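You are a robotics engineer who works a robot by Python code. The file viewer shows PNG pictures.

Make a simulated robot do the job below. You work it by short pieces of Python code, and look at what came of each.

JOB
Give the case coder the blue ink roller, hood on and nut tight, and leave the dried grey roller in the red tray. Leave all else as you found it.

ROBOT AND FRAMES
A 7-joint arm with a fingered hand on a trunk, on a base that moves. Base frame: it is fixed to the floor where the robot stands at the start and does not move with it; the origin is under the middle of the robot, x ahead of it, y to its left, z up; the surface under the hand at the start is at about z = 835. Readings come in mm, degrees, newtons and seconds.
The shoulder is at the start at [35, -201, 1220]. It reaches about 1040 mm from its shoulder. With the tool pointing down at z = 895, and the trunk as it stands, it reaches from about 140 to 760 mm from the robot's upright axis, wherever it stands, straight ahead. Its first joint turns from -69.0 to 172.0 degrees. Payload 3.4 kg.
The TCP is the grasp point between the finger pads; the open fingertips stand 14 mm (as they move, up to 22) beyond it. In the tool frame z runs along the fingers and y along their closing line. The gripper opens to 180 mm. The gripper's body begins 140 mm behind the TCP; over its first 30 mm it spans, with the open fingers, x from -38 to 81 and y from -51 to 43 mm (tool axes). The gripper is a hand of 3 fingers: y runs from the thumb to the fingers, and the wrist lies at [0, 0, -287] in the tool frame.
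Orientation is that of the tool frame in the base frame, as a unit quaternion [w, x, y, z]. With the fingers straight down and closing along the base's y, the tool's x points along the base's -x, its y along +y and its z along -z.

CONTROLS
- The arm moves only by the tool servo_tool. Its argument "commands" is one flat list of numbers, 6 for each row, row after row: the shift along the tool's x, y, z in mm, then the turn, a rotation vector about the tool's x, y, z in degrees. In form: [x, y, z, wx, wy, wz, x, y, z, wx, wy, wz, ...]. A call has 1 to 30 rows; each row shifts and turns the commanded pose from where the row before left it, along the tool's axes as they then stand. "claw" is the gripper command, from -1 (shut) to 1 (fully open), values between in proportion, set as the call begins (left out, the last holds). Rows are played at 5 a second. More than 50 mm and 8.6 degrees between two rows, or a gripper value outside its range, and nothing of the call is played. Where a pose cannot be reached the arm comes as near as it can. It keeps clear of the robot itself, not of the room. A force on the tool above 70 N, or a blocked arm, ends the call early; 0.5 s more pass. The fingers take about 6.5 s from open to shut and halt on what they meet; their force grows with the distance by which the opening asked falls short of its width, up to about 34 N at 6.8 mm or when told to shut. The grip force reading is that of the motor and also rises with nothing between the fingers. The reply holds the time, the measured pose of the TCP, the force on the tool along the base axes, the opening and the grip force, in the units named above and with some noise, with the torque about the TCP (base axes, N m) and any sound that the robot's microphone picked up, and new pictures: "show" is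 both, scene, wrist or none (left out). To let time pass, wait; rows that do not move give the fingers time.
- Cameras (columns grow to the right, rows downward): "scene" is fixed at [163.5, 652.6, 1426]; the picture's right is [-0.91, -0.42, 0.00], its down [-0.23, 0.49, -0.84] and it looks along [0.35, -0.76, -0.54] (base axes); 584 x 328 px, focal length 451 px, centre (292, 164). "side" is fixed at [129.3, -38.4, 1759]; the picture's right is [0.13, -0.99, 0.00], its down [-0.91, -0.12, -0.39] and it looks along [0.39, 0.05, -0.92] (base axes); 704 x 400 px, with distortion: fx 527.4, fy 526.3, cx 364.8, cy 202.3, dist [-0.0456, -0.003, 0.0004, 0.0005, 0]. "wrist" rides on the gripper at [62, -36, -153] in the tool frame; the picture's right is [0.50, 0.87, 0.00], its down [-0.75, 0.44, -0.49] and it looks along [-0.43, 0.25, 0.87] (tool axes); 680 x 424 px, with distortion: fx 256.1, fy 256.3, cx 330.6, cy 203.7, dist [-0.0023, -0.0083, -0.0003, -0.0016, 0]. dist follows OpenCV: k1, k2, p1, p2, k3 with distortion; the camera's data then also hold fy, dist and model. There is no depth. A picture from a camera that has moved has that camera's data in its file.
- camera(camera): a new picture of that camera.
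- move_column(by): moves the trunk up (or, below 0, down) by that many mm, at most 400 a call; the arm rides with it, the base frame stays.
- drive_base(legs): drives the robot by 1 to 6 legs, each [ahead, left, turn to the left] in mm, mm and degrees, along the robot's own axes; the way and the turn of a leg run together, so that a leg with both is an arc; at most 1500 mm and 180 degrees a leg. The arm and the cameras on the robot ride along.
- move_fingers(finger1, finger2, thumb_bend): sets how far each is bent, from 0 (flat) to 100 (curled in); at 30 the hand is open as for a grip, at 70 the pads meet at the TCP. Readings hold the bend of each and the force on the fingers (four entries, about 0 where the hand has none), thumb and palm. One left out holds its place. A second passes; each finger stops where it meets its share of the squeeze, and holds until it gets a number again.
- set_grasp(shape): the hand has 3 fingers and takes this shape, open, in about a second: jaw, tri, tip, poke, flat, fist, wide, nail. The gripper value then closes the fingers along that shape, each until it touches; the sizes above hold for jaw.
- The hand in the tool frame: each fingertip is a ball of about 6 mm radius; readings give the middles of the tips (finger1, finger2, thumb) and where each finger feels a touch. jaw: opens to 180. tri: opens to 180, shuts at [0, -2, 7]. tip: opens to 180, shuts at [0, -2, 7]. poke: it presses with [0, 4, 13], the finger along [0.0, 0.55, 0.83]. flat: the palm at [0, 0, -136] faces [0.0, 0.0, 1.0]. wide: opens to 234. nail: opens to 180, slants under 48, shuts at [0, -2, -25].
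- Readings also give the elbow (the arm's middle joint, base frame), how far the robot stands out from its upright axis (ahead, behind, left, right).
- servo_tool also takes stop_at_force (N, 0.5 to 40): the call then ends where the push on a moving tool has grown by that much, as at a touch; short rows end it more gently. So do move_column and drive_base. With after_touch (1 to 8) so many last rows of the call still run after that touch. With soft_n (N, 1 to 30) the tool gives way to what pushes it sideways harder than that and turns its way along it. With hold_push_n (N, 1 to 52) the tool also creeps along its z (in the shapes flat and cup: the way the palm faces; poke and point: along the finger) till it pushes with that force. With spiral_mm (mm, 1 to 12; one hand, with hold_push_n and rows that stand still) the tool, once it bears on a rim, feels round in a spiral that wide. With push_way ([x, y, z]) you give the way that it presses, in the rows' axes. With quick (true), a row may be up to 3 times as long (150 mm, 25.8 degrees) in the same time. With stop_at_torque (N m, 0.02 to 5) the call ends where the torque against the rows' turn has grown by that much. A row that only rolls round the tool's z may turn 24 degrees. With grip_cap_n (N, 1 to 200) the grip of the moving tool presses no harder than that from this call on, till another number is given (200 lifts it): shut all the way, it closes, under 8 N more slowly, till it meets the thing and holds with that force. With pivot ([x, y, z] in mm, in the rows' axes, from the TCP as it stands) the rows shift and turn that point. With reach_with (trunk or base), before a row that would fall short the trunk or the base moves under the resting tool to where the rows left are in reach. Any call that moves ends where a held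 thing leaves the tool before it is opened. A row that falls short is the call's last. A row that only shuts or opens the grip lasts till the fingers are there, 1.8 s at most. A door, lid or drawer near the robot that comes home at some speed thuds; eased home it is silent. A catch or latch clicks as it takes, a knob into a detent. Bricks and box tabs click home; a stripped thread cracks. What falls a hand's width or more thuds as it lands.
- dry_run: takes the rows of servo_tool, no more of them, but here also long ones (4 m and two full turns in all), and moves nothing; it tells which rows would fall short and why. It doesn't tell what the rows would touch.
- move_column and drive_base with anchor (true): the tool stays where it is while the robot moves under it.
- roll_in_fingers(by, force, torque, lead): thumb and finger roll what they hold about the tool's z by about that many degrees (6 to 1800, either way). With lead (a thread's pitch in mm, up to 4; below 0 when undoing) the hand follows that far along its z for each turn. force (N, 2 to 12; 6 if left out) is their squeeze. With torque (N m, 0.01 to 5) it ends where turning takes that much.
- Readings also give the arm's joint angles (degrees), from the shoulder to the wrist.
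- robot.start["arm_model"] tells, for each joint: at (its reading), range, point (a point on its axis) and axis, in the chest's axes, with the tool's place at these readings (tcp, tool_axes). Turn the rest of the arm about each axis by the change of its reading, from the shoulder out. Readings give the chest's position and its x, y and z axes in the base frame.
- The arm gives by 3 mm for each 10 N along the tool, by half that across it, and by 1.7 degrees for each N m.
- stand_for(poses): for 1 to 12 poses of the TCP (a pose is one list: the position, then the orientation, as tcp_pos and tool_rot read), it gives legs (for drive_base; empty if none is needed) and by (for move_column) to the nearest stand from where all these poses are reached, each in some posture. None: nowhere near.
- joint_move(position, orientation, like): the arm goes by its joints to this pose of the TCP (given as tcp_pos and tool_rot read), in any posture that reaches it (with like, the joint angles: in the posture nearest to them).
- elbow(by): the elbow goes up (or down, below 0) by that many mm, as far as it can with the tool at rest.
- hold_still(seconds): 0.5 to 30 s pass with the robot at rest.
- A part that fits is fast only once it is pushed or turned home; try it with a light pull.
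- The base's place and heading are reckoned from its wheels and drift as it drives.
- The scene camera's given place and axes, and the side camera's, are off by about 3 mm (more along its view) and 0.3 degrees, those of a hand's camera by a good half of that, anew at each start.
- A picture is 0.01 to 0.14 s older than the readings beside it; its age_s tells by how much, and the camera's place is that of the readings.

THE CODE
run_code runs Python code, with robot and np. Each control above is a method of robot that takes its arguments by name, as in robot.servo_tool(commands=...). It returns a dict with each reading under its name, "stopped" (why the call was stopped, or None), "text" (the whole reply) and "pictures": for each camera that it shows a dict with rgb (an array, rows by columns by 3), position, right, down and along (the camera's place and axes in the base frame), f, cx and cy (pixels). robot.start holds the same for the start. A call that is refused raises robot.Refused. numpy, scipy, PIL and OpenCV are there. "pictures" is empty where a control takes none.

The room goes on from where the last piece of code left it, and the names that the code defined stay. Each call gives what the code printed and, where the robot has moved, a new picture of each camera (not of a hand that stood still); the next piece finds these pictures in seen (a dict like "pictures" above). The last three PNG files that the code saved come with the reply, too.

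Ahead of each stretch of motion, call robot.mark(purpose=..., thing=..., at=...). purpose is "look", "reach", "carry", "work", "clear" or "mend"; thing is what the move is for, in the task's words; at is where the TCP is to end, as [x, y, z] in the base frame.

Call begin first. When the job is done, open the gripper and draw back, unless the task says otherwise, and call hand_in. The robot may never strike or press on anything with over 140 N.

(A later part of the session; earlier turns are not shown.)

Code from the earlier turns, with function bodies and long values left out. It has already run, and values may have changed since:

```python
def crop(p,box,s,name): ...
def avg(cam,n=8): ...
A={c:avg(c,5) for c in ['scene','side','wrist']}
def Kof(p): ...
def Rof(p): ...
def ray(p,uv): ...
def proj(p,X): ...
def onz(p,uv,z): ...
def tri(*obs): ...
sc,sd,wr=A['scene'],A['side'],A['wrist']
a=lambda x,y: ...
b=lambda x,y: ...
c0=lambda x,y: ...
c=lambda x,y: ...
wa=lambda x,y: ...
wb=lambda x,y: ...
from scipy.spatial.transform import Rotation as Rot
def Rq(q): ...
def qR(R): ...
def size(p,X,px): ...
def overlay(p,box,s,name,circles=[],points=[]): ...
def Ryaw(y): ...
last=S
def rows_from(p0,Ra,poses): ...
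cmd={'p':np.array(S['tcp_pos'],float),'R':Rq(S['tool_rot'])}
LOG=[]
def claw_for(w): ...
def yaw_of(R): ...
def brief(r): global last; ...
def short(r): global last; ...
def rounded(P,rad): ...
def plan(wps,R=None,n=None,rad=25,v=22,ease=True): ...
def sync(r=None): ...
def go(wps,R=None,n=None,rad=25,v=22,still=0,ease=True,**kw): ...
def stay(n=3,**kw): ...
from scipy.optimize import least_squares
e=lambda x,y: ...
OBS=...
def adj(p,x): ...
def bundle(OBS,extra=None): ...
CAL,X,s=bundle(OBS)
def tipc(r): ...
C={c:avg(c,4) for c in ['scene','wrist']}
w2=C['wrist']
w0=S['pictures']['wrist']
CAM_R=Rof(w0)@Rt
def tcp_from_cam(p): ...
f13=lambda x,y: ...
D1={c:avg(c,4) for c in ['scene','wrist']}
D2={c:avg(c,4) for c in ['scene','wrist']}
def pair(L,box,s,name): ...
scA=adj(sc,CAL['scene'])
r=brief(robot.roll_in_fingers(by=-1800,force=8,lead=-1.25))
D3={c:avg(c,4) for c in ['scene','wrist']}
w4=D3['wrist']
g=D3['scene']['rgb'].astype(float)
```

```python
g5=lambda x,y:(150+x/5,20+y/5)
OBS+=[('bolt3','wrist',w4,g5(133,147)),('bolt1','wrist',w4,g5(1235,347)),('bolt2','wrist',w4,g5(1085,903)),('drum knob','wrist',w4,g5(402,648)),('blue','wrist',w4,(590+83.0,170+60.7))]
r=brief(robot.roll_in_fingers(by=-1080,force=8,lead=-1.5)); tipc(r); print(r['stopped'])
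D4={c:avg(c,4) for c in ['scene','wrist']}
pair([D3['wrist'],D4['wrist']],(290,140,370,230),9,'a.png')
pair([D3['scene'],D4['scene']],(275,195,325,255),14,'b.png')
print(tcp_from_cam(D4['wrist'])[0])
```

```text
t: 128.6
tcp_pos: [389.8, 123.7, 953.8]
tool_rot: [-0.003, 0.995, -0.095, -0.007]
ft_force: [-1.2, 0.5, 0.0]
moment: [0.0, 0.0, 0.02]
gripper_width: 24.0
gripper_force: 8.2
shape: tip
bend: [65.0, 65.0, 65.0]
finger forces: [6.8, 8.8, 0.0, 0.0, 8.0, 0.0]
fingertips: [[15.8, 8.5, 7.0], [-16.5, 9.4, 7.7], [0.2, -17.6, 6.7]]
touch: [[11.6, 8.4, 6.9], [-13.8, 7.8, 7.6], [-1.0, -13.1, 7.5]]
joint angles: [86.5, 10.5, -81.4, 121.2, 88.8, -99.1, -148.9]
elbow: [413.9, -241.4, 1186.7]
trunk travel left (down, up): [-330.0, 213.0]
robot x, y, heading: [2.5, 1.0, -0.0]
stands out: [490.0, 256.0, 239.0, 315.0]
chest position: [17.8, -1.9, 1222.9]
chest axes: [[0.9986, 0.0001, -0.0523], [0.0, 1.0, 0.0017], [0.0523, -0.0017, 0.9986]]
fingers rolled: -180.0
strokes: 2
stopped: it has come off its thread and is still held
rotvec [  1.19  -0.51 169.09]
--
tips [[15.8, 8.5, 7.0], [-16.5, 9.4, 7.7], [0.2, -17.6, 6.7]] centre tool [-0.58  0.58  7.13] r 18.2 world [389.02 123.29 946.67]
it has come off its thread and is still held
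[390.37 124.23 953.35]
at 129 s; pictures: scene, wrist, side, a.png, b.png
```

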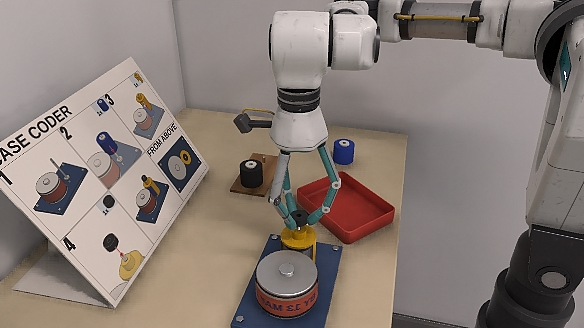

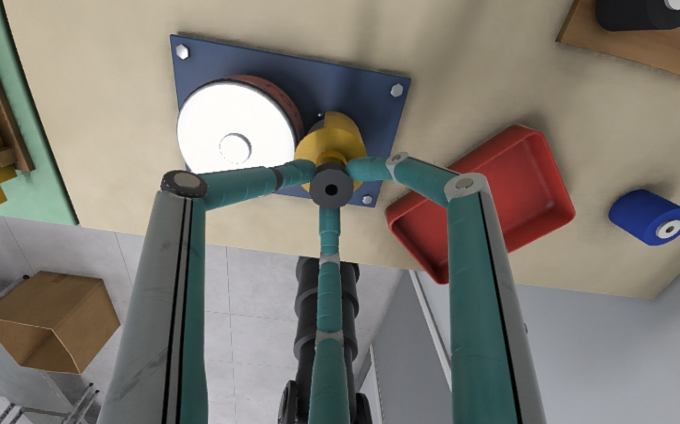

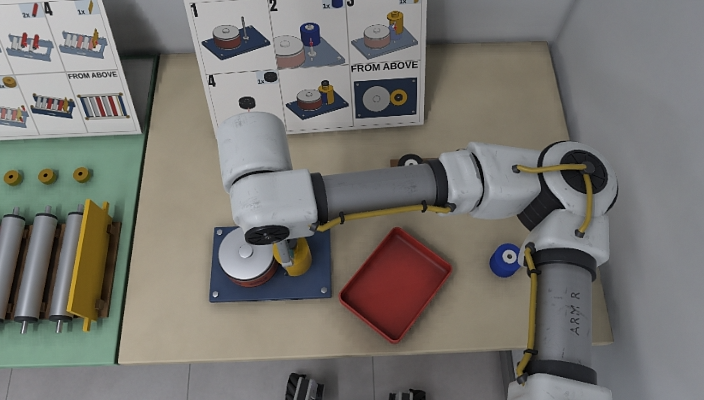

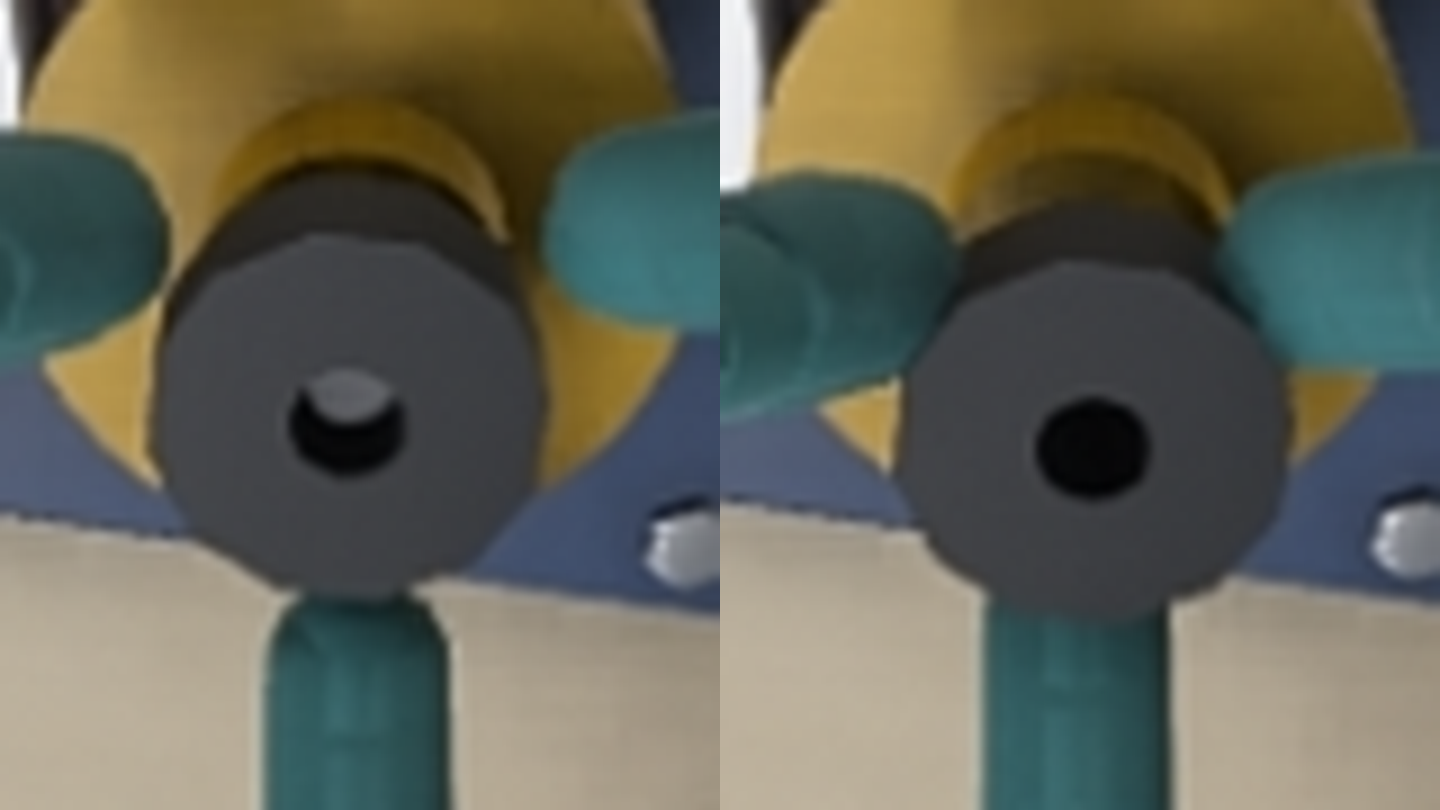

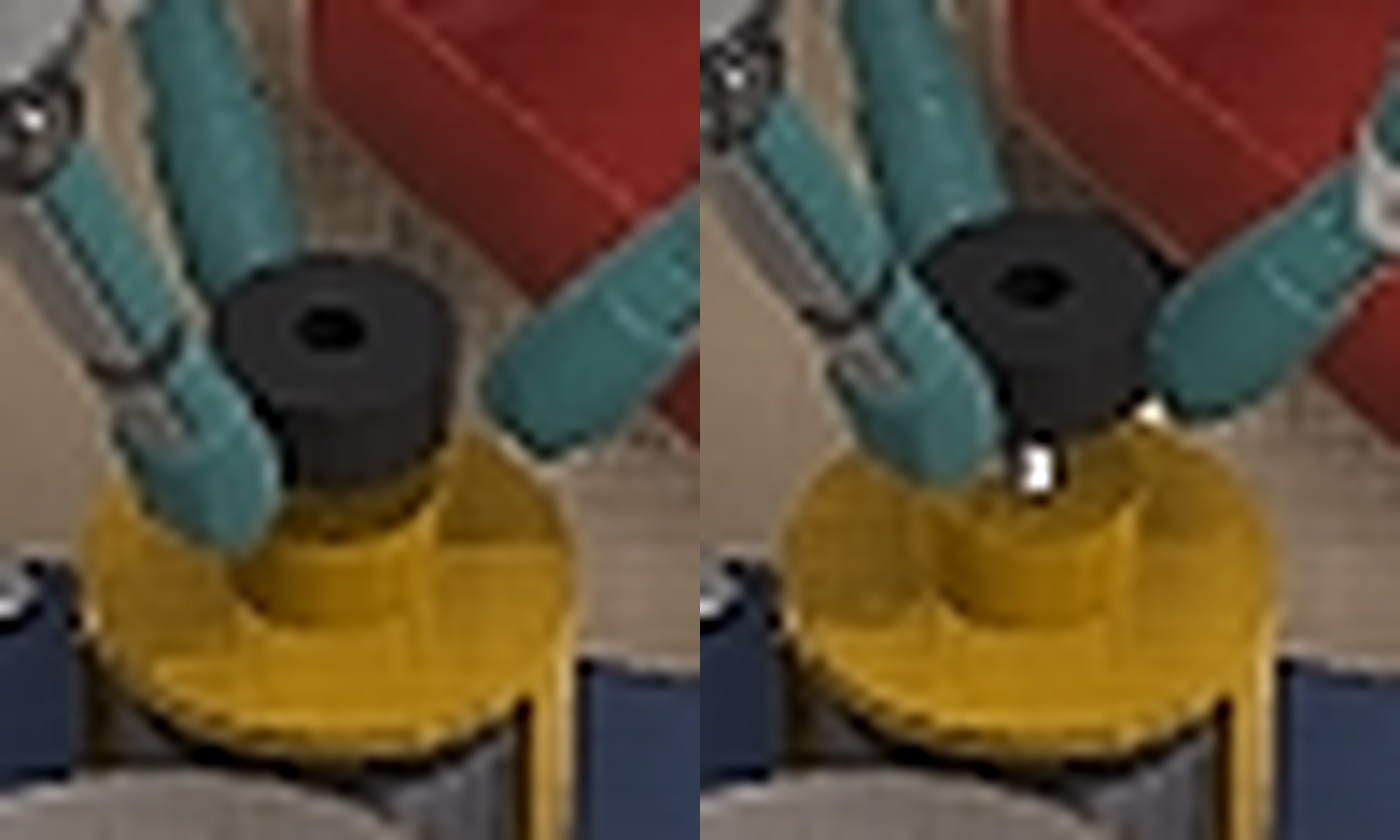

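```python
def est(r=None,p=None):
    r=r or last; p=p or robot.camera(camera='wrist')['pictures']['wrist']
    t_,R_=tcp_from_cam(p)
    return (t_+np.array(r['tcp_pos']))/2, Rot.from_matrix([R_,Rq(r['tool_rot'])]).mean().as_matrix()
def tilt(R): return np.degrees(R[:2,2])
def yawd(R): return float(np.degrees(np.arctan2(-R[0,1],R[1,1])))
def sync2():
    cmd['p'],cmd['R']=est(); print('sync',cmd['p'],'tilt',tilt(cmd['R']),'yaw',round(yawd(cmd['R']),2))
def where():
    p,R=est(); print('at',p,'tilt',tilt(R),'yaw',round(yawd(R),2),'| cmd',cmd['p']); return p,R
sync2()
NUTP=np.array([515.,45.])
robot.mark(purpose='carry',thing='nut',at=[515,45,848])
p=cmd['p']
go([[p[0],p[1],966]],n=3,ease=False)
go([[p[0],p[1],982],[*NUTP,965],[*NUTP,860]],Ryaw(130),n=14,rad=[16,55])
where()
go([[*NUTP,842]],n=9,ease=False,stop_at_force=2.5)
where()
E={c:avg(c,3) for c in ['scene','wrist']}
crop(E['wrist'],(270,130,390,240),9,'a.png')
u=proj(scA,[*NUTP,845])[0].astype(int); crop(E['scene'],(u[0]-35,u[1]-35,u[0]+35,u[1]+25),14,'b.png')
```

```text
sync [390.09 123.97 953.58] tilt [-0.71  0.39] yaw 169.09
t 129.7 p [389.7, 123.0, 965.3] rv [  1.19  -0.51 169.21] F [0.6, -0.3, 0.8] M [0.0, -0.04, -0.01] w 24.0 gf 7.8 ff [6.9, 8.3, 0.1, 0.0, 7.7, 0.1] stop None ['touch: [[11.9, 8.1, 6.6], [-13.0, 8.1, 6.9], [-1.9, -13.2, 7.2]]', "joints allow a turn about the tool's z of: [320.0, -20.0]"]
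t 132.8 p [515.6, 45.0, 861.7] rv [  0.14   0.   130.2 ] F [-0.1, -1.7, 0.3] M [0.03, 0.01, -0.01] w 24.0 gf 8.2 ff [7.2, 9.0, 0.0, 0.0, 7.7, 0.0] stop None ['touch: [[11.4, 8.0, 7.1], [-12.9, 7.7, 6.5], [-1.2, -13.0, 7.6]]', "joints allow a turn about the tool's z of: [310.0, -40.0]"]
at [515.69  44.94 861.41] tilt [-0.03  0.1 ] yaw 130.17 | cmd [515.  45. 860.]
t 134.8 p [515.8, 45.1, 850.2] rv [  0.    -0.14 130.05] F [1.3, -0.7, 1.0] M [-0.01, 0.0, -0.03] w 24.7 gf 7.9 ff [7.1, 8.8, 0.0, 0.0, 8.1, 0.1] stop stopped in row 7: the force on the tool changed by as much as was asked; the commanded pose now lies on the row's line, as far along as the tool got ['touch: [[11.5, 7.6, 6.7], [-12.6, 7.7, 7.6], [-1.5, -13.2, 7.1]]', "joints allow a turn about the tool's z of: [310.0, -40.0]", "stopped in row 7: the force on the tool changed by as much as was asked; the commanded pose now lies on the row's line, as far along as the tool got"]
at [515.68  45.2  850.03] tilt [0.04 0.15] yaw 130.04 | cmd [515.  45. 842.]
at 135 s; pictures: scene, wrist, side, a.png, b.png
```

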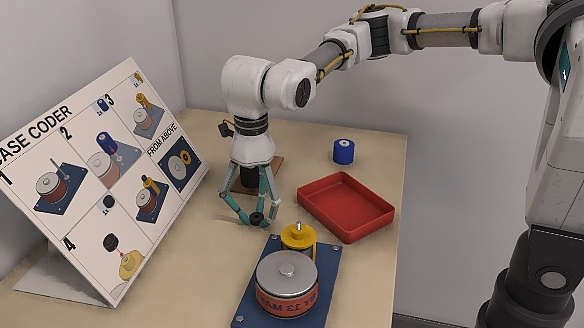

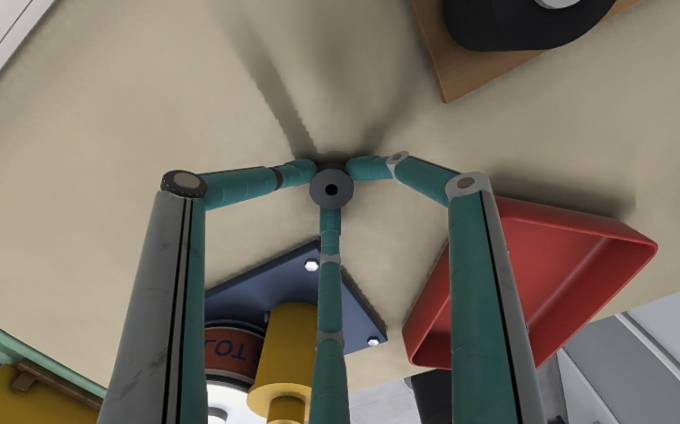

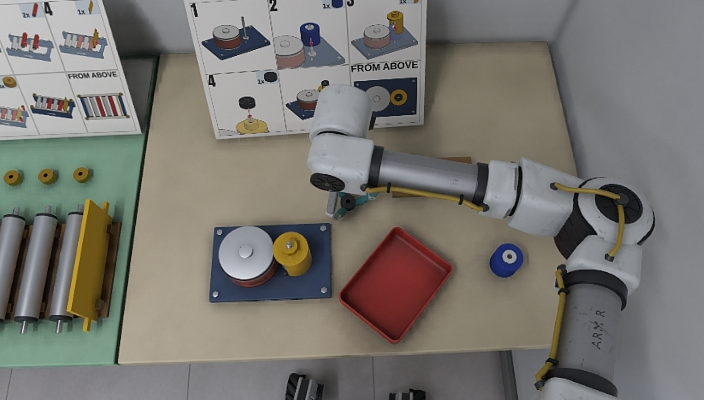

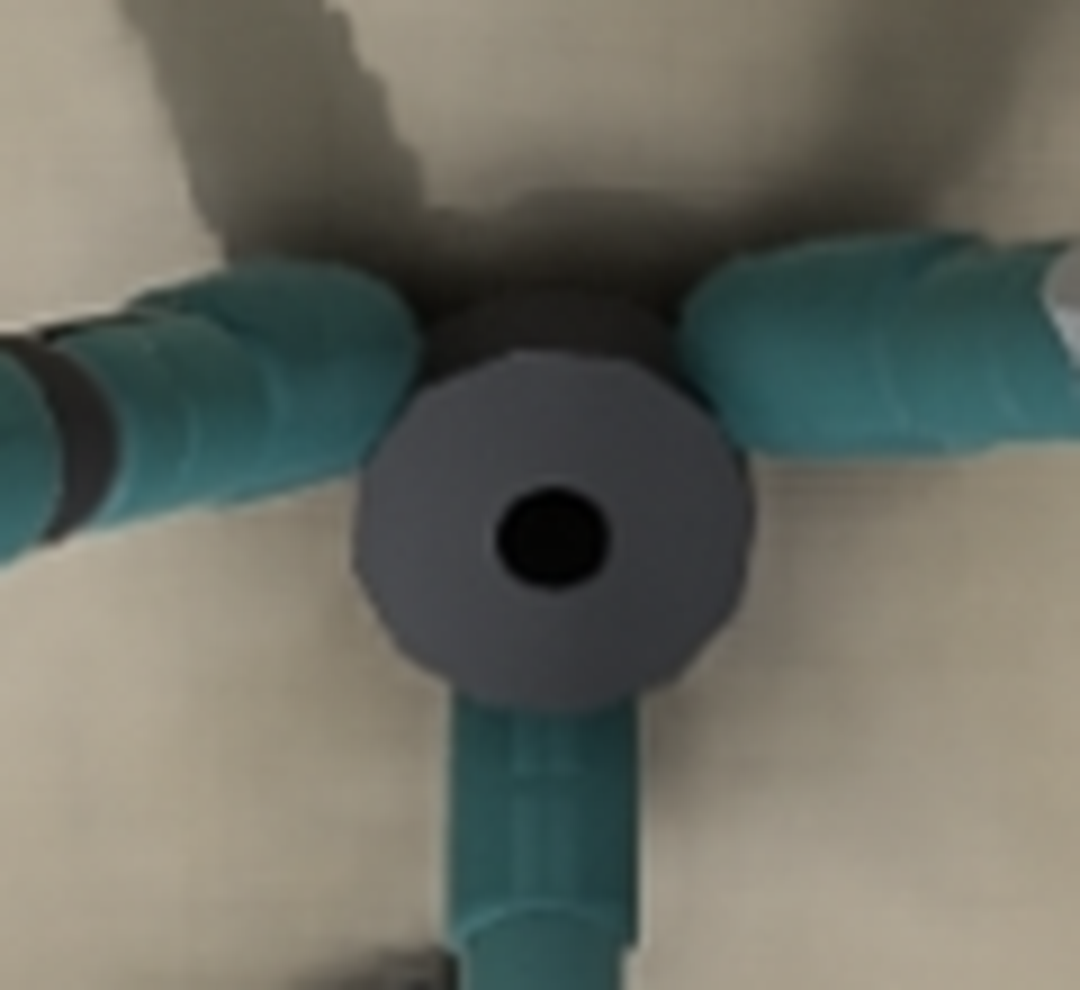

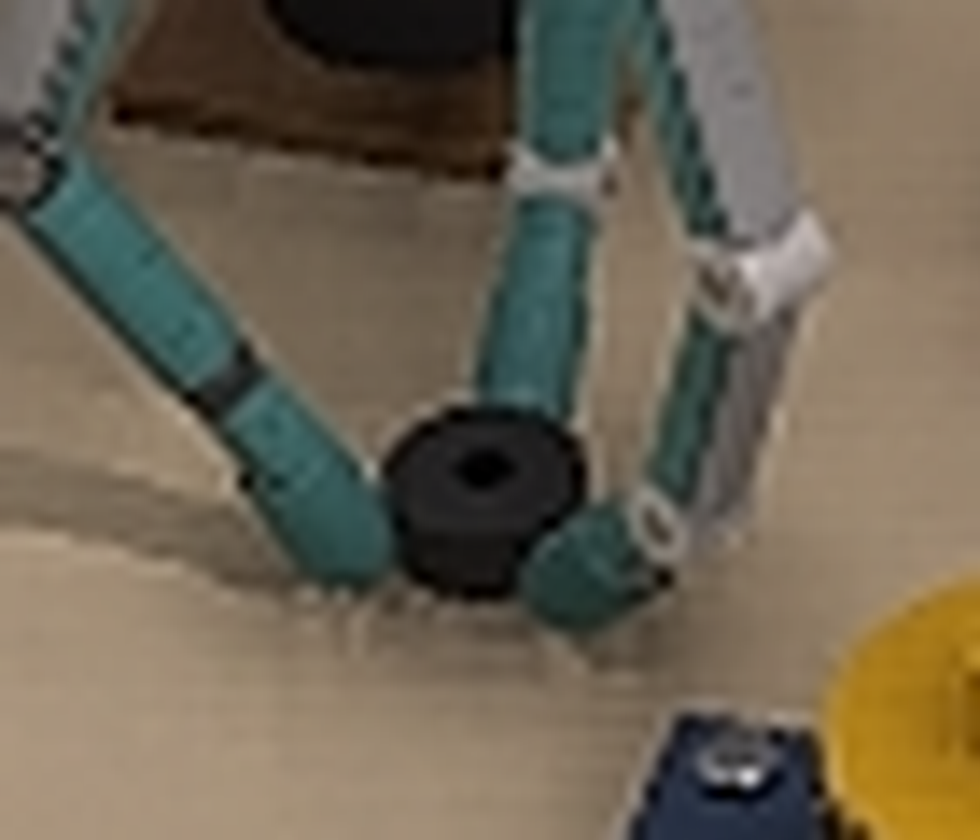

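```python
E['side']=avg('side',3)
crop(E['wrist'],(230,230,410,424),6,'a.png')
crop(E['scene'],(272,210,326,264),18,'b.png')
crop(E['side'],(262,222,322,282),18,'c.png')
```

```text
at 135 s; pictures: a.png, b.png, c.png
```

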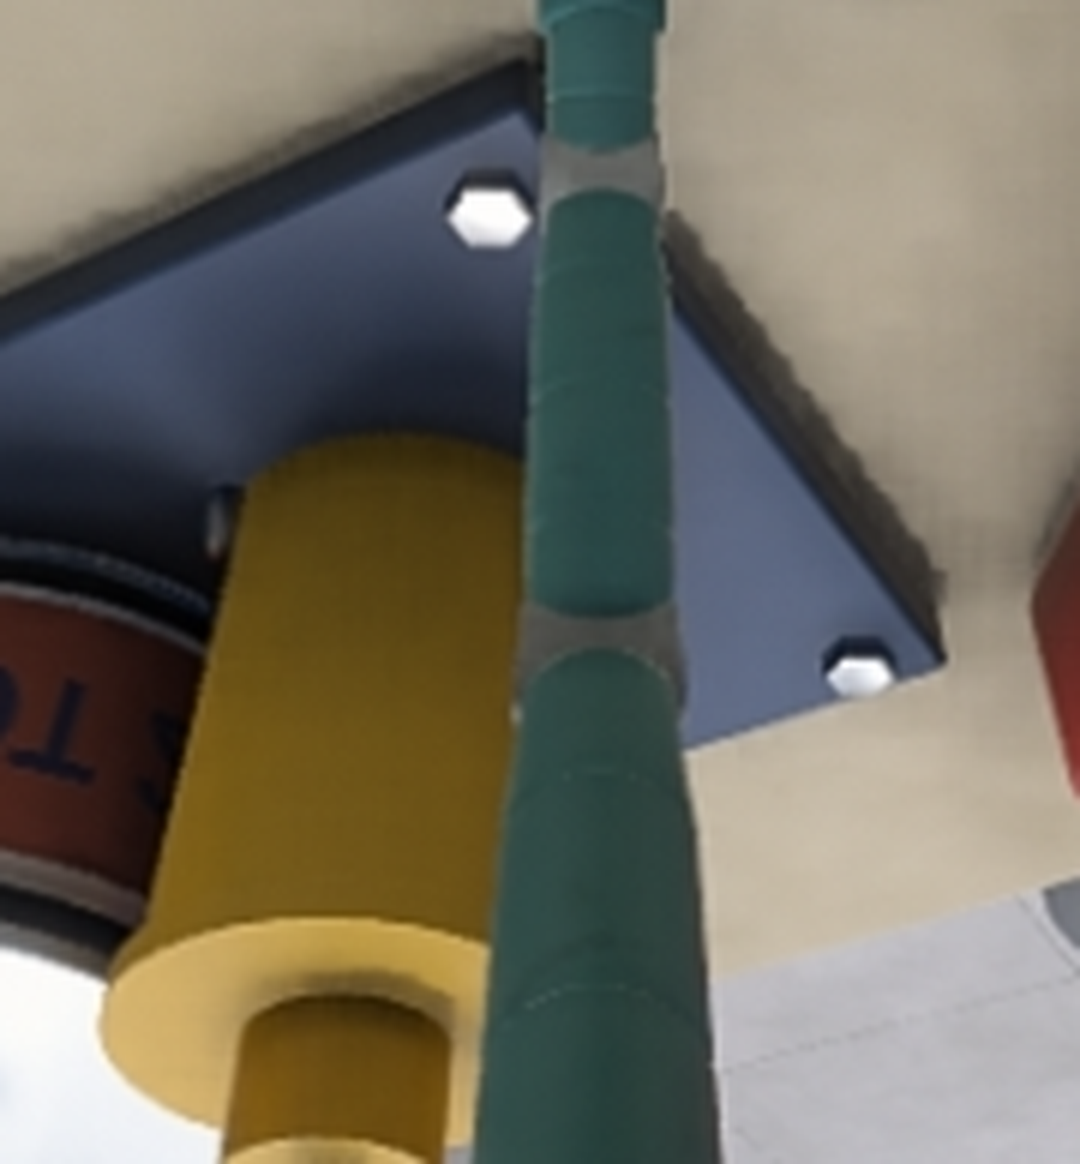

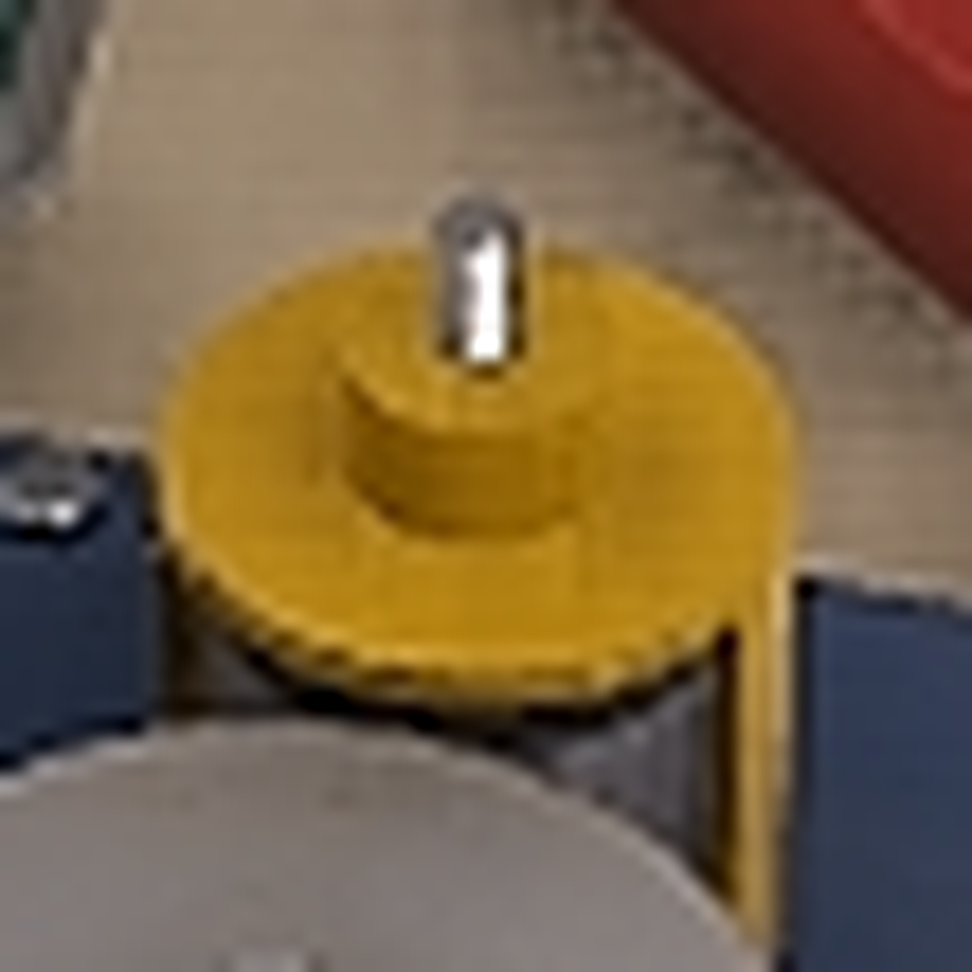

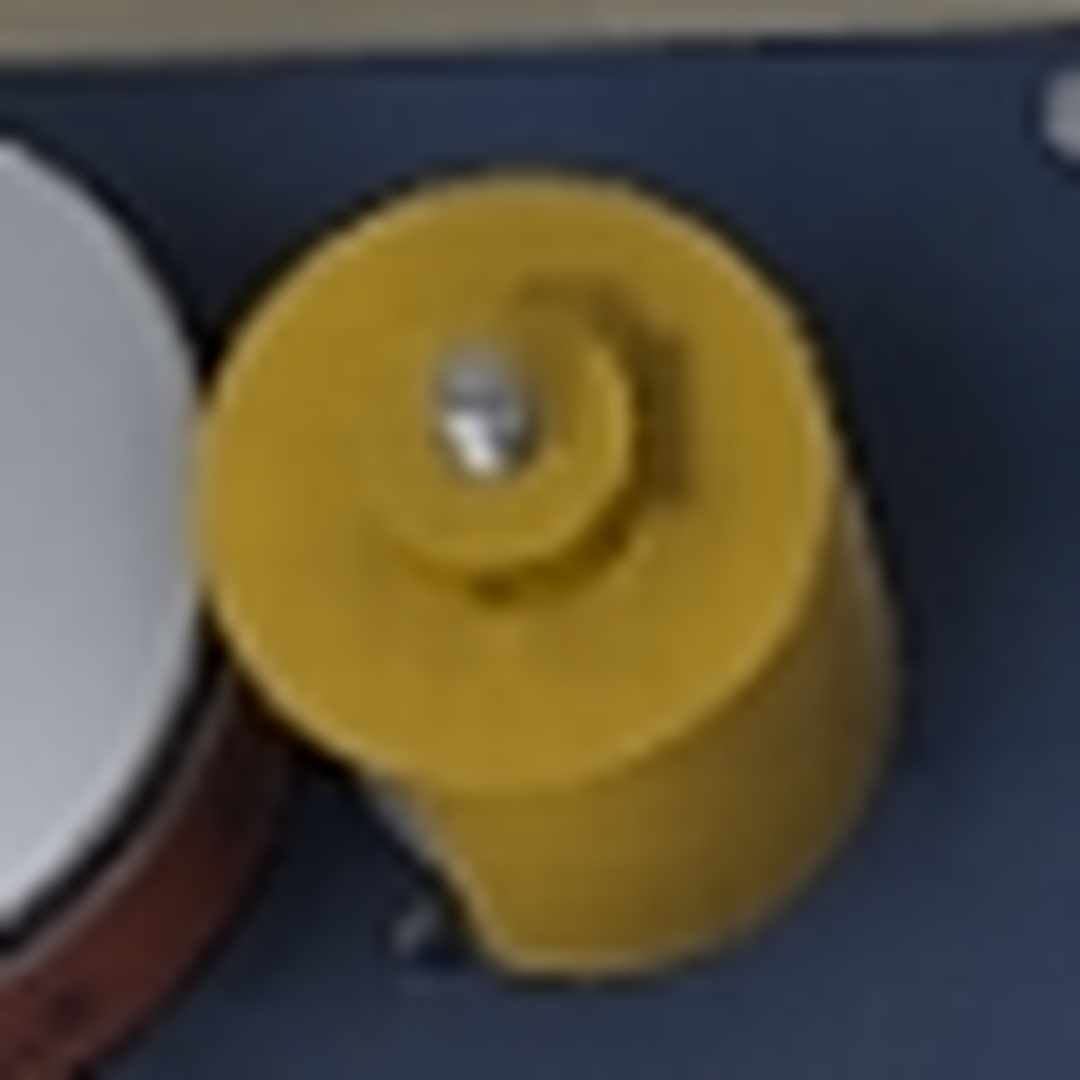

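```python
w5=E['wrist']; h6=lambda x,y:(230+x/6,230+y/6); c5=lambda x,y:(230+x/5,25+y/5)
OBS+=[('bolt1','wrist',w5,h6(489,216)),('bolt2','wrist',w5,h6(860,675)),
 ('bolt2','wrist',w2,c5(409,138)),('bolt4','wrist',w2,c5(1249,693)),('drum knob','wrist',w2,c5(905,926)),('nut','wrist',w2,f13(551,606)),('bolt4','side',sd,c0(163,712))]
def bundle(OBS):
    names=sorted({o[0] for o in OBS}); cams=['scene','side','wrist']
    views=list({id(o[2]):o[2] for o in OBS if o[1]=='wrist'}.keys())
    X0=[tri(*[(o[2],o[3]) for o in OBS if o[0]==n])[0] for n in names]
    sig={'scene':[2,2,4,.25,.25,.25],'side':[2,2,4,.25,.25,.25],'wrist':[1.2,1.2,2,.2,.2,.2]}
    nv=len(views); sv=np.array([.5,.5,.5,.07,.07,.07])
    def un(x):
        return {c:x[6*i:6*i+6] for i,c in enumerate(cams)},dict(zip(views,x[18:18+6*nv].reshape(-1,6))),dict(zip(names,x[18+6*nv:].reshape(-1,3)))
    def f(x):
        Cc,V,X=un(x)
        r=[Cc[c]/sig[c] for c in cams]+[V[v]/sv for v in views]; cache={}
        for n,c,p,uv in OBS:
            if id(p) not in cache: cache[id(p)]=adj(p,Cc[c]+(V[id(p)] if c=='wrist' else 0))
            r.append((proj(cache[id(p)],X[n])[0]-uv)/0.3)
        r.append(np.array([X['bolt1'][2]-X['bolt%d'%i][2] for i in (2,3,4)]+[X['board1'][2]-X['board%d'%i][2] for i in (2,3,4)])/0.1)
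        r.append((X['bolt1']+X['bolt4']-X['bolt2']-X['bolt3'])[:2]/0.1)
        return np.concatenate(r)
    s=least_squares(f,np.r_[np.zeros(18+6*nv),np.ravel(X0)],loss='soft_l1')
    return (*un(s.x),s)
CAL,V,X,s=bundle(OBS); print(CAL,s.cost,list(V.values()))
for k in X: print(k,X[k])
SP=X['nut'][:2]
w5a=adj(w5,CAL['wrist']+V[id(w5)]); scA=adj(sc,CAL['scene']); sdA=adj(sd,CAL['side'])
circ=[([*SP,914],30),([*SP,914],12),([*SP,928],12),([*SP,847],30)]
overlay(w5a,(230,230,410,424),6,'a.png',circles=circ)
overlay(adj(E['scene'],CAL['scene']),(272,210,326,264),18,'b.png',circles=circ+[([*SP,942],3.5)])
```

```text
{'scene': array([ 1.81, -0.19,  0.26, -0.23, -0.18, -0.04]), 'side': array([-0.41, -0.26, -2.45, -0.07, -0.01,  0.02]), 'wrist': array([ 0.16, -1.18, -0.46,  0.04, -0.06,  0.03])} 13.62535689506163 [array([ 0.31, -0.21,  0.07, -0.  , -0.01, -0.02]), array([-0.66,  0.65,  0.02,  0.04,  0.01,  0.01]), array([-0.09,  0.51, -0.59,  0.02,  0.01,  0.01]), array([ 0.04, -0.37, -0.01, -0.02, -0.01,  0.01]), array([ 0.23, -0.69,  0.33, -0.03, -0.01, -0.  ])]
black [584.59 -65.24 894.08]
blue [ 433.4  -251.52  885.46]
board1 [617.28 -24.2  841.51]
board2 [539.82 -37.23 841.52]
board3 [ 566.89 -194.43  841.51]
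board4 [ 646.02 -180.76  841.52]
bolt1 [455.48  82.09 851.06]
bolt2 [341.17  62.34 851.07]
bolt3 [422.55 270.15 851.06]
bolt4 [308.24 250.39 851.06]
drum knob [376.14 198.45 909.84]
nut [389.2  122.82 944.41]
peg [ 600.8  -153.69  857.85]
at 135 s; pictures: a.png, b.png
```

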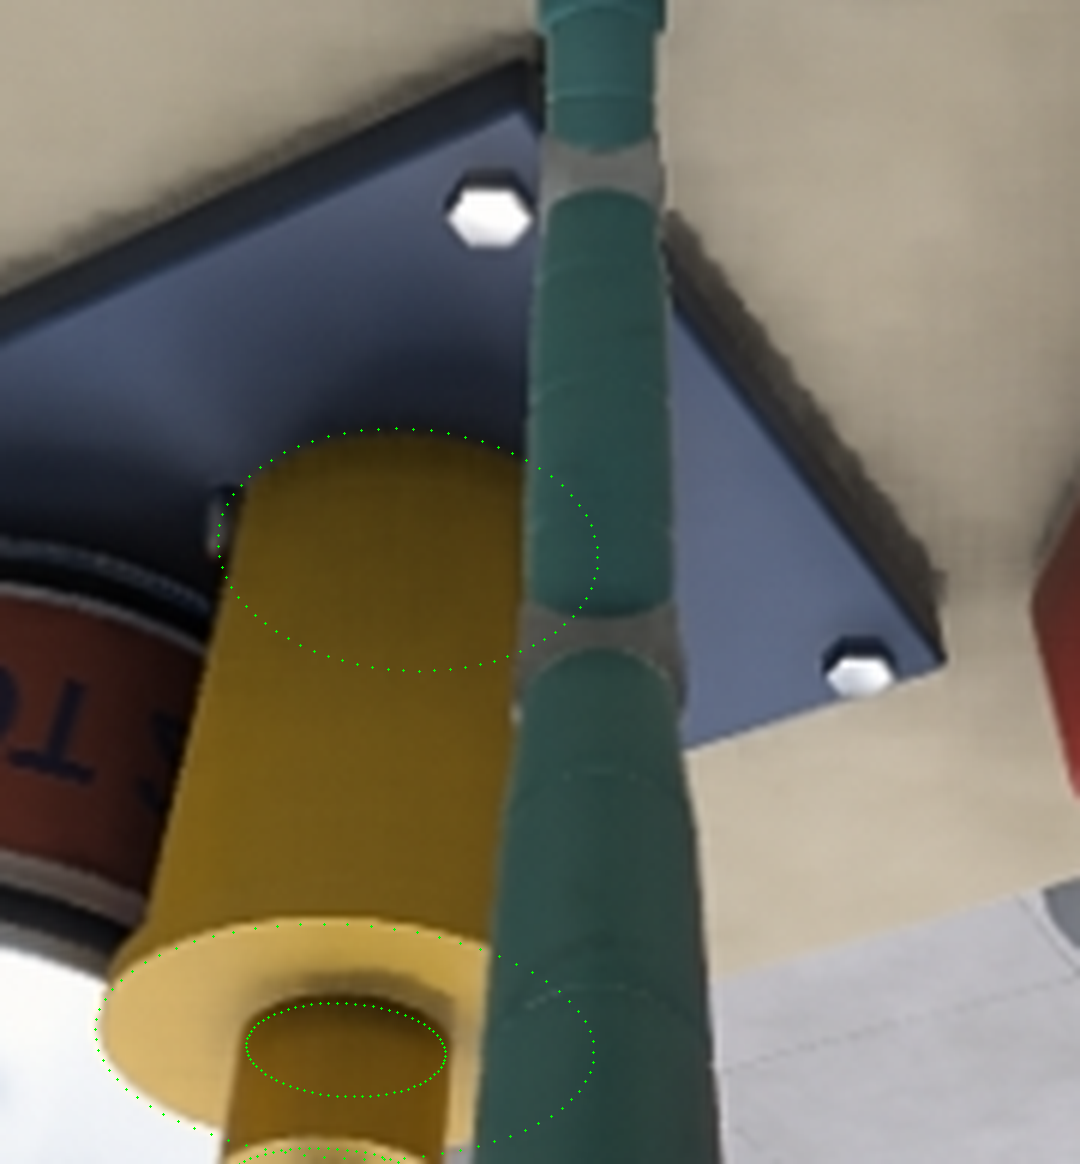

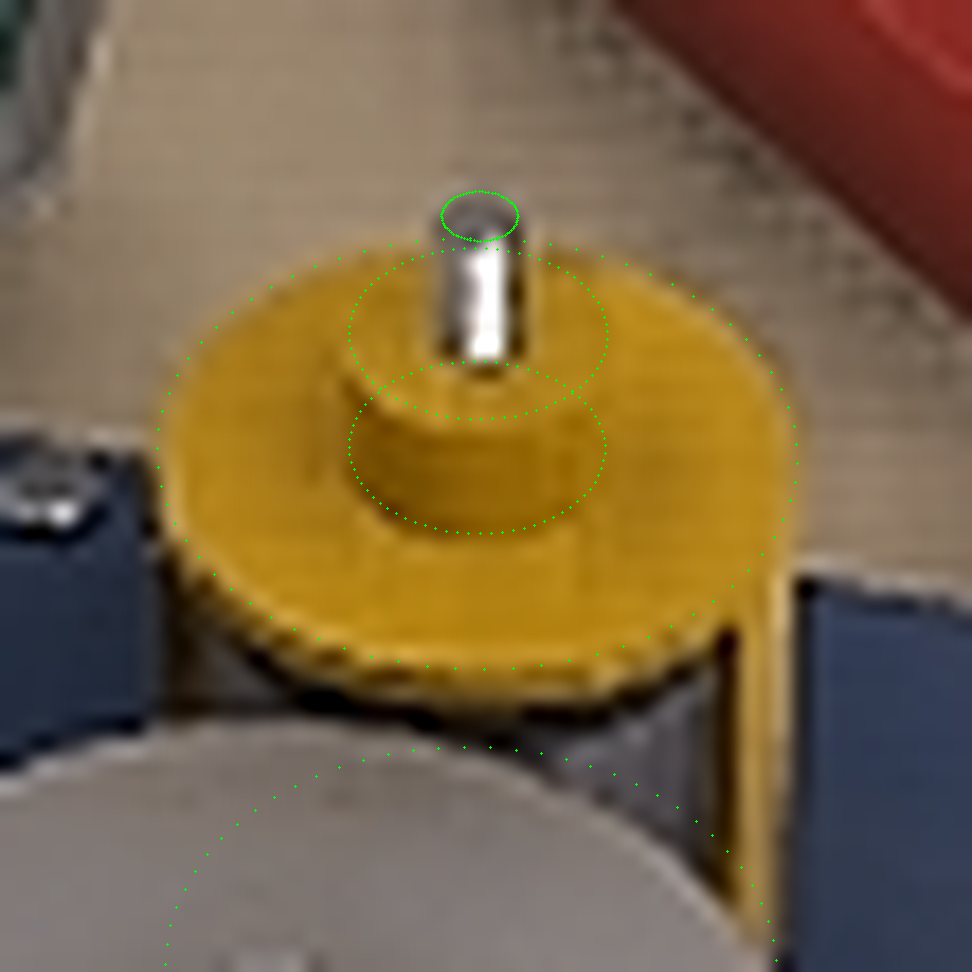

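```python
cmd['p']=np.array([515.6,45.1,850.1]); cmd['R']=Ryaw(130.1)
NUT_TCP=cmd['p'].copy()
robot.mark(purpose='clear',thing='nut',at=[515.6,45.1,870])
go([cmd['p']+[0,0,0.5]],n=3,claw=claw_for(42))
robot.mark(purpose='reach',thing='hood',at=[389.2,122.8,929.8])
go([[515.6,45.1,972],[*SP,976],[*SP,936]],Ryaw(130),n=17,rad=[70,22])
where()
F1={c:avg(c,3) for c in ['scene','wrist','side']}
crop(F1['wrist'],(270,110,390,230),9,'a.png')
crop(F1['scene'],(258,190,338,264),13,'b.png')
```

```text
t 136.4 p [516.3, 45.0, 850.2] rv [  0.    -0.14 130.05] F [0.0, 0.6, -0.1] M [0.0, -0.03, 0.01] w 42.3 gf 0.1 ff [0.1, 0.0, 0.0, 0.0, 0.1, 0.1] stop None ["joints allow a turn about the tool's z of: [310.0, -40.0]"]
t 140.3 p [388.7, 121.4, 936.2] rv [ -0.14  -0.14 130.05] F [0.7, 0.0, -0.9] M [0.0, 0.02, 0.03] w 42.3 gf 0.0 ff [0.0, 0.0, 0.0, 0.0, 0.1, 0.0] stop None ["joints allow a turn about the tool's z of: [280.0, -60.0]"]
at [388.48 122.26 935.94] tilt [0.06 0.08] yaw 130.1 | cmd [389.2  122.82 936.  ]
at 140 s; pictures: scene, wrist, side, a.png, b.png
```

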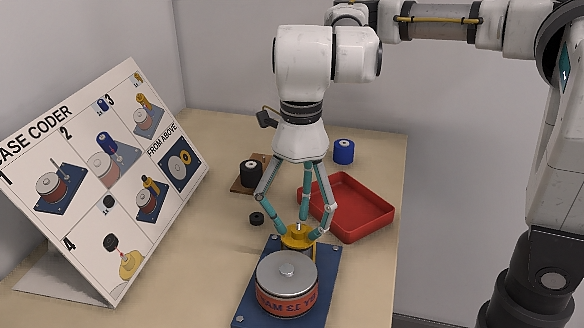

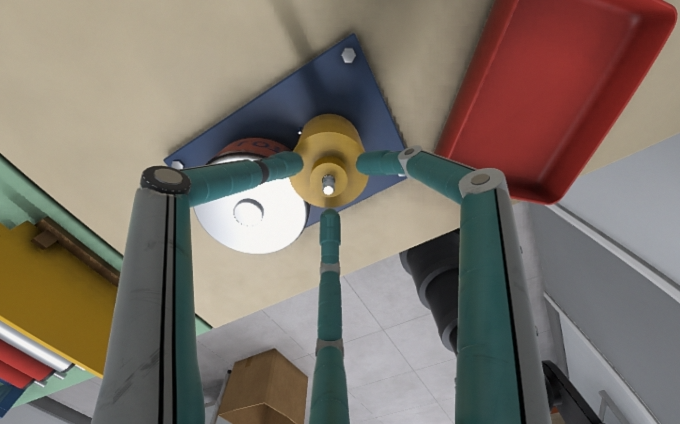

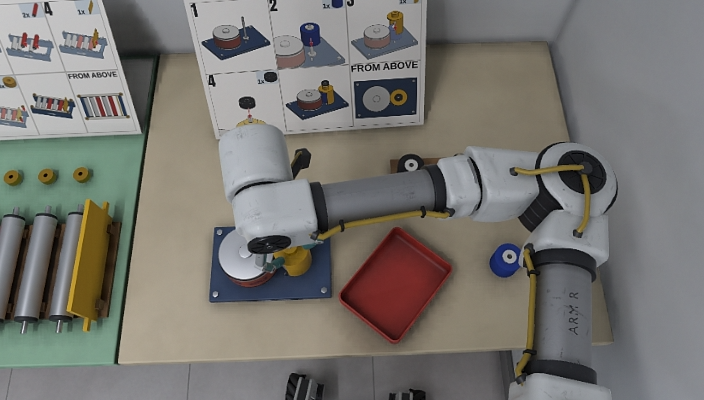

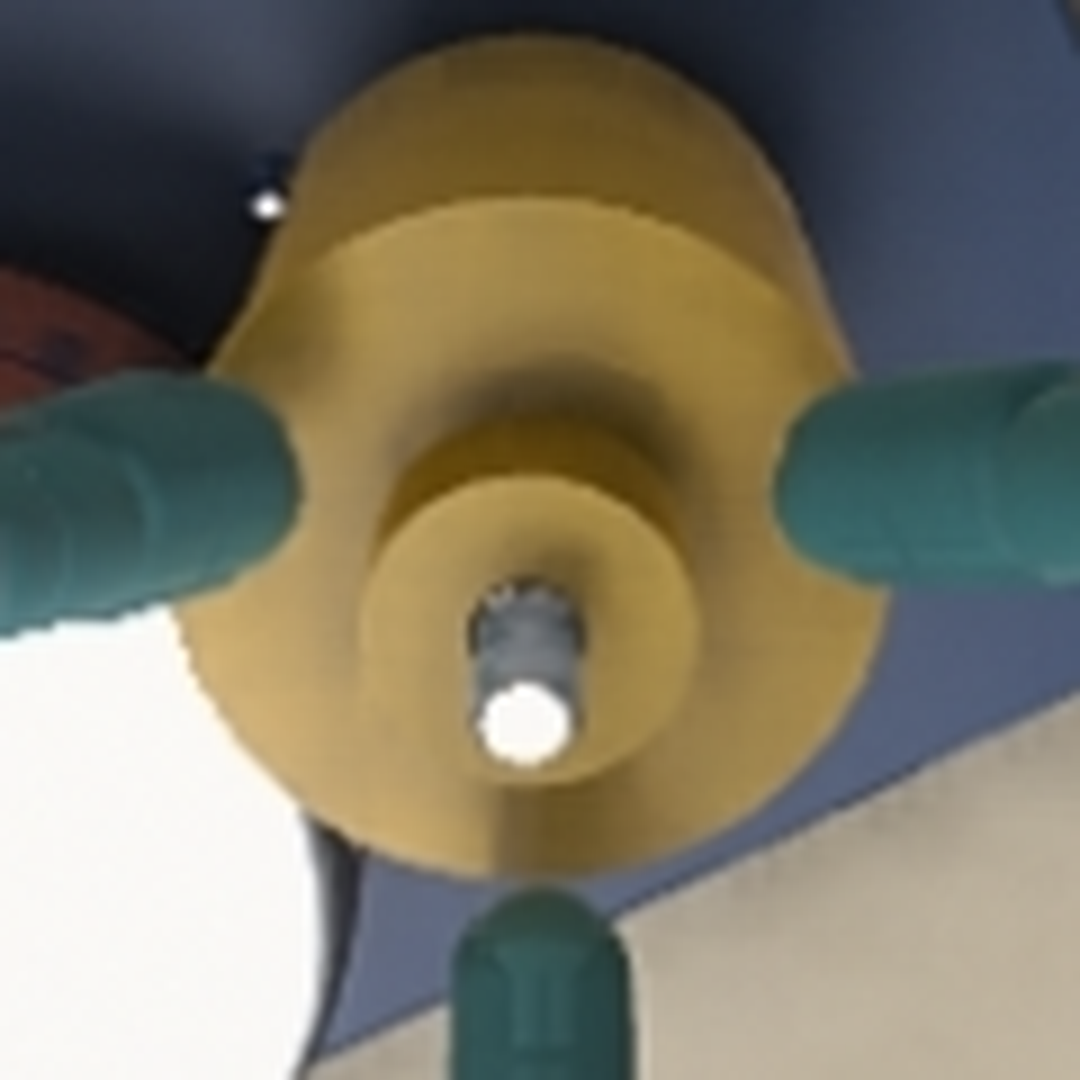

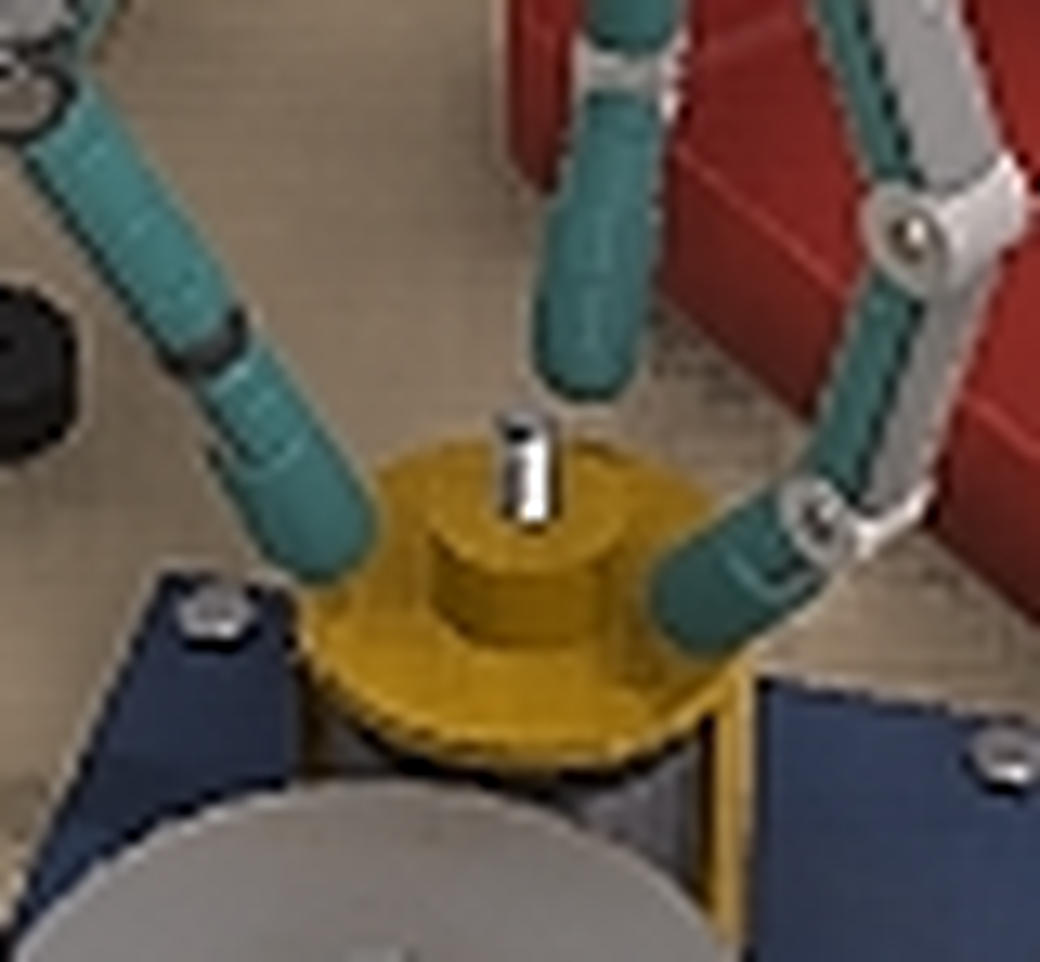

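```python
wt=dict(w0); wt['position']=np.array([62.3,-35.9,-153.2]); wt['right'],wt['down'],wt['along']=CAM_R
WT=adj(wt,CAL['wrist'])
def intool(uv,z): return onz(WT,uv,z)
print(proj(WT,[[0,0,z] for z in (-10,0,10,30,50,80)]))
d1=intool((270+525/9,110+722/9),936-942); d2=intool((270+529/9,110+630/9),936-927.5); print(d1,d2)
off=cmd['R']@np.r_[((d1+d2)/2)[:2],0]; print(off)
tgt=cmd['p']+off; tgt[2]=929.8
go([tgt],n=3,claw=claw_for(34))
r=stay(4,claw=-1,grip_cap_n=18); tipc(r); HOOD_G=where()
F2={c:avg(c,3) for c in ['scene','wrist','side']}
crop(F2['wrist'],(270,110,390,230),9,'a.png')
crop(F2['scene'],(258,190,338,264),13,'b.png')
```

```text
[[329.95 192.72]
 [329.96 185.81]
 [329.98 179.58]
 [330.   168.79]
 [330.02 159.76]
 [330.05 148.68]]
[-0.76 -0.77 -6.  ] [-0.12 -0.89  8.5 ]
[0.36 0.87 0.  ]
t 141.4 p [387.9, 122.0, 929.2] rv [  0.    -0.14 130.05] F [-0.3, -0.4, -0.9] M [0.0, 0.0, -0.05] w 33.0 gf 0.1 ff [0.1, 0.0, 0.0, 0.1, 0.0, 0.0] stop None ["joints allow a turn about the tool's z of: [280.0, -60.0]"]
t 143.0 p [388.1, 122.0, 929.0] rv [  0.    -0.14 130.05] F [1.0, 0.4, 0.2] M [0.0, 0.01, -0.01] w 21.2 gf 12.5 ff [10.7, 10.7, 0.0, 0.1, 13.4, 0.1] stop None ['mean force: [0.46, 0.13, 0.03]', 'touch: [[11.5, 6.1, 7.1], [-9.1, 6.1, 6.5], [0.0, -11.1, 7.5]]', "joints allow a turn about the tool's z of: [280.0, -60.0]"]
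tips [[14.4, 9.3, 7.1], [-12.6, 8.8, 7.1], [0.0, -15.3, 7.1]] centre tool [1.06 0.6  7.1 ] r 15.93 world [388.33 120.82 921.9 ]
at [389.26 122.74 929.11] tilt [0.08 0.12] yaw 130.11 | cmd [389.56 123.69 929.8 ]
at 143 s; pictures: scene, wrist, side, a.png, b.png
```

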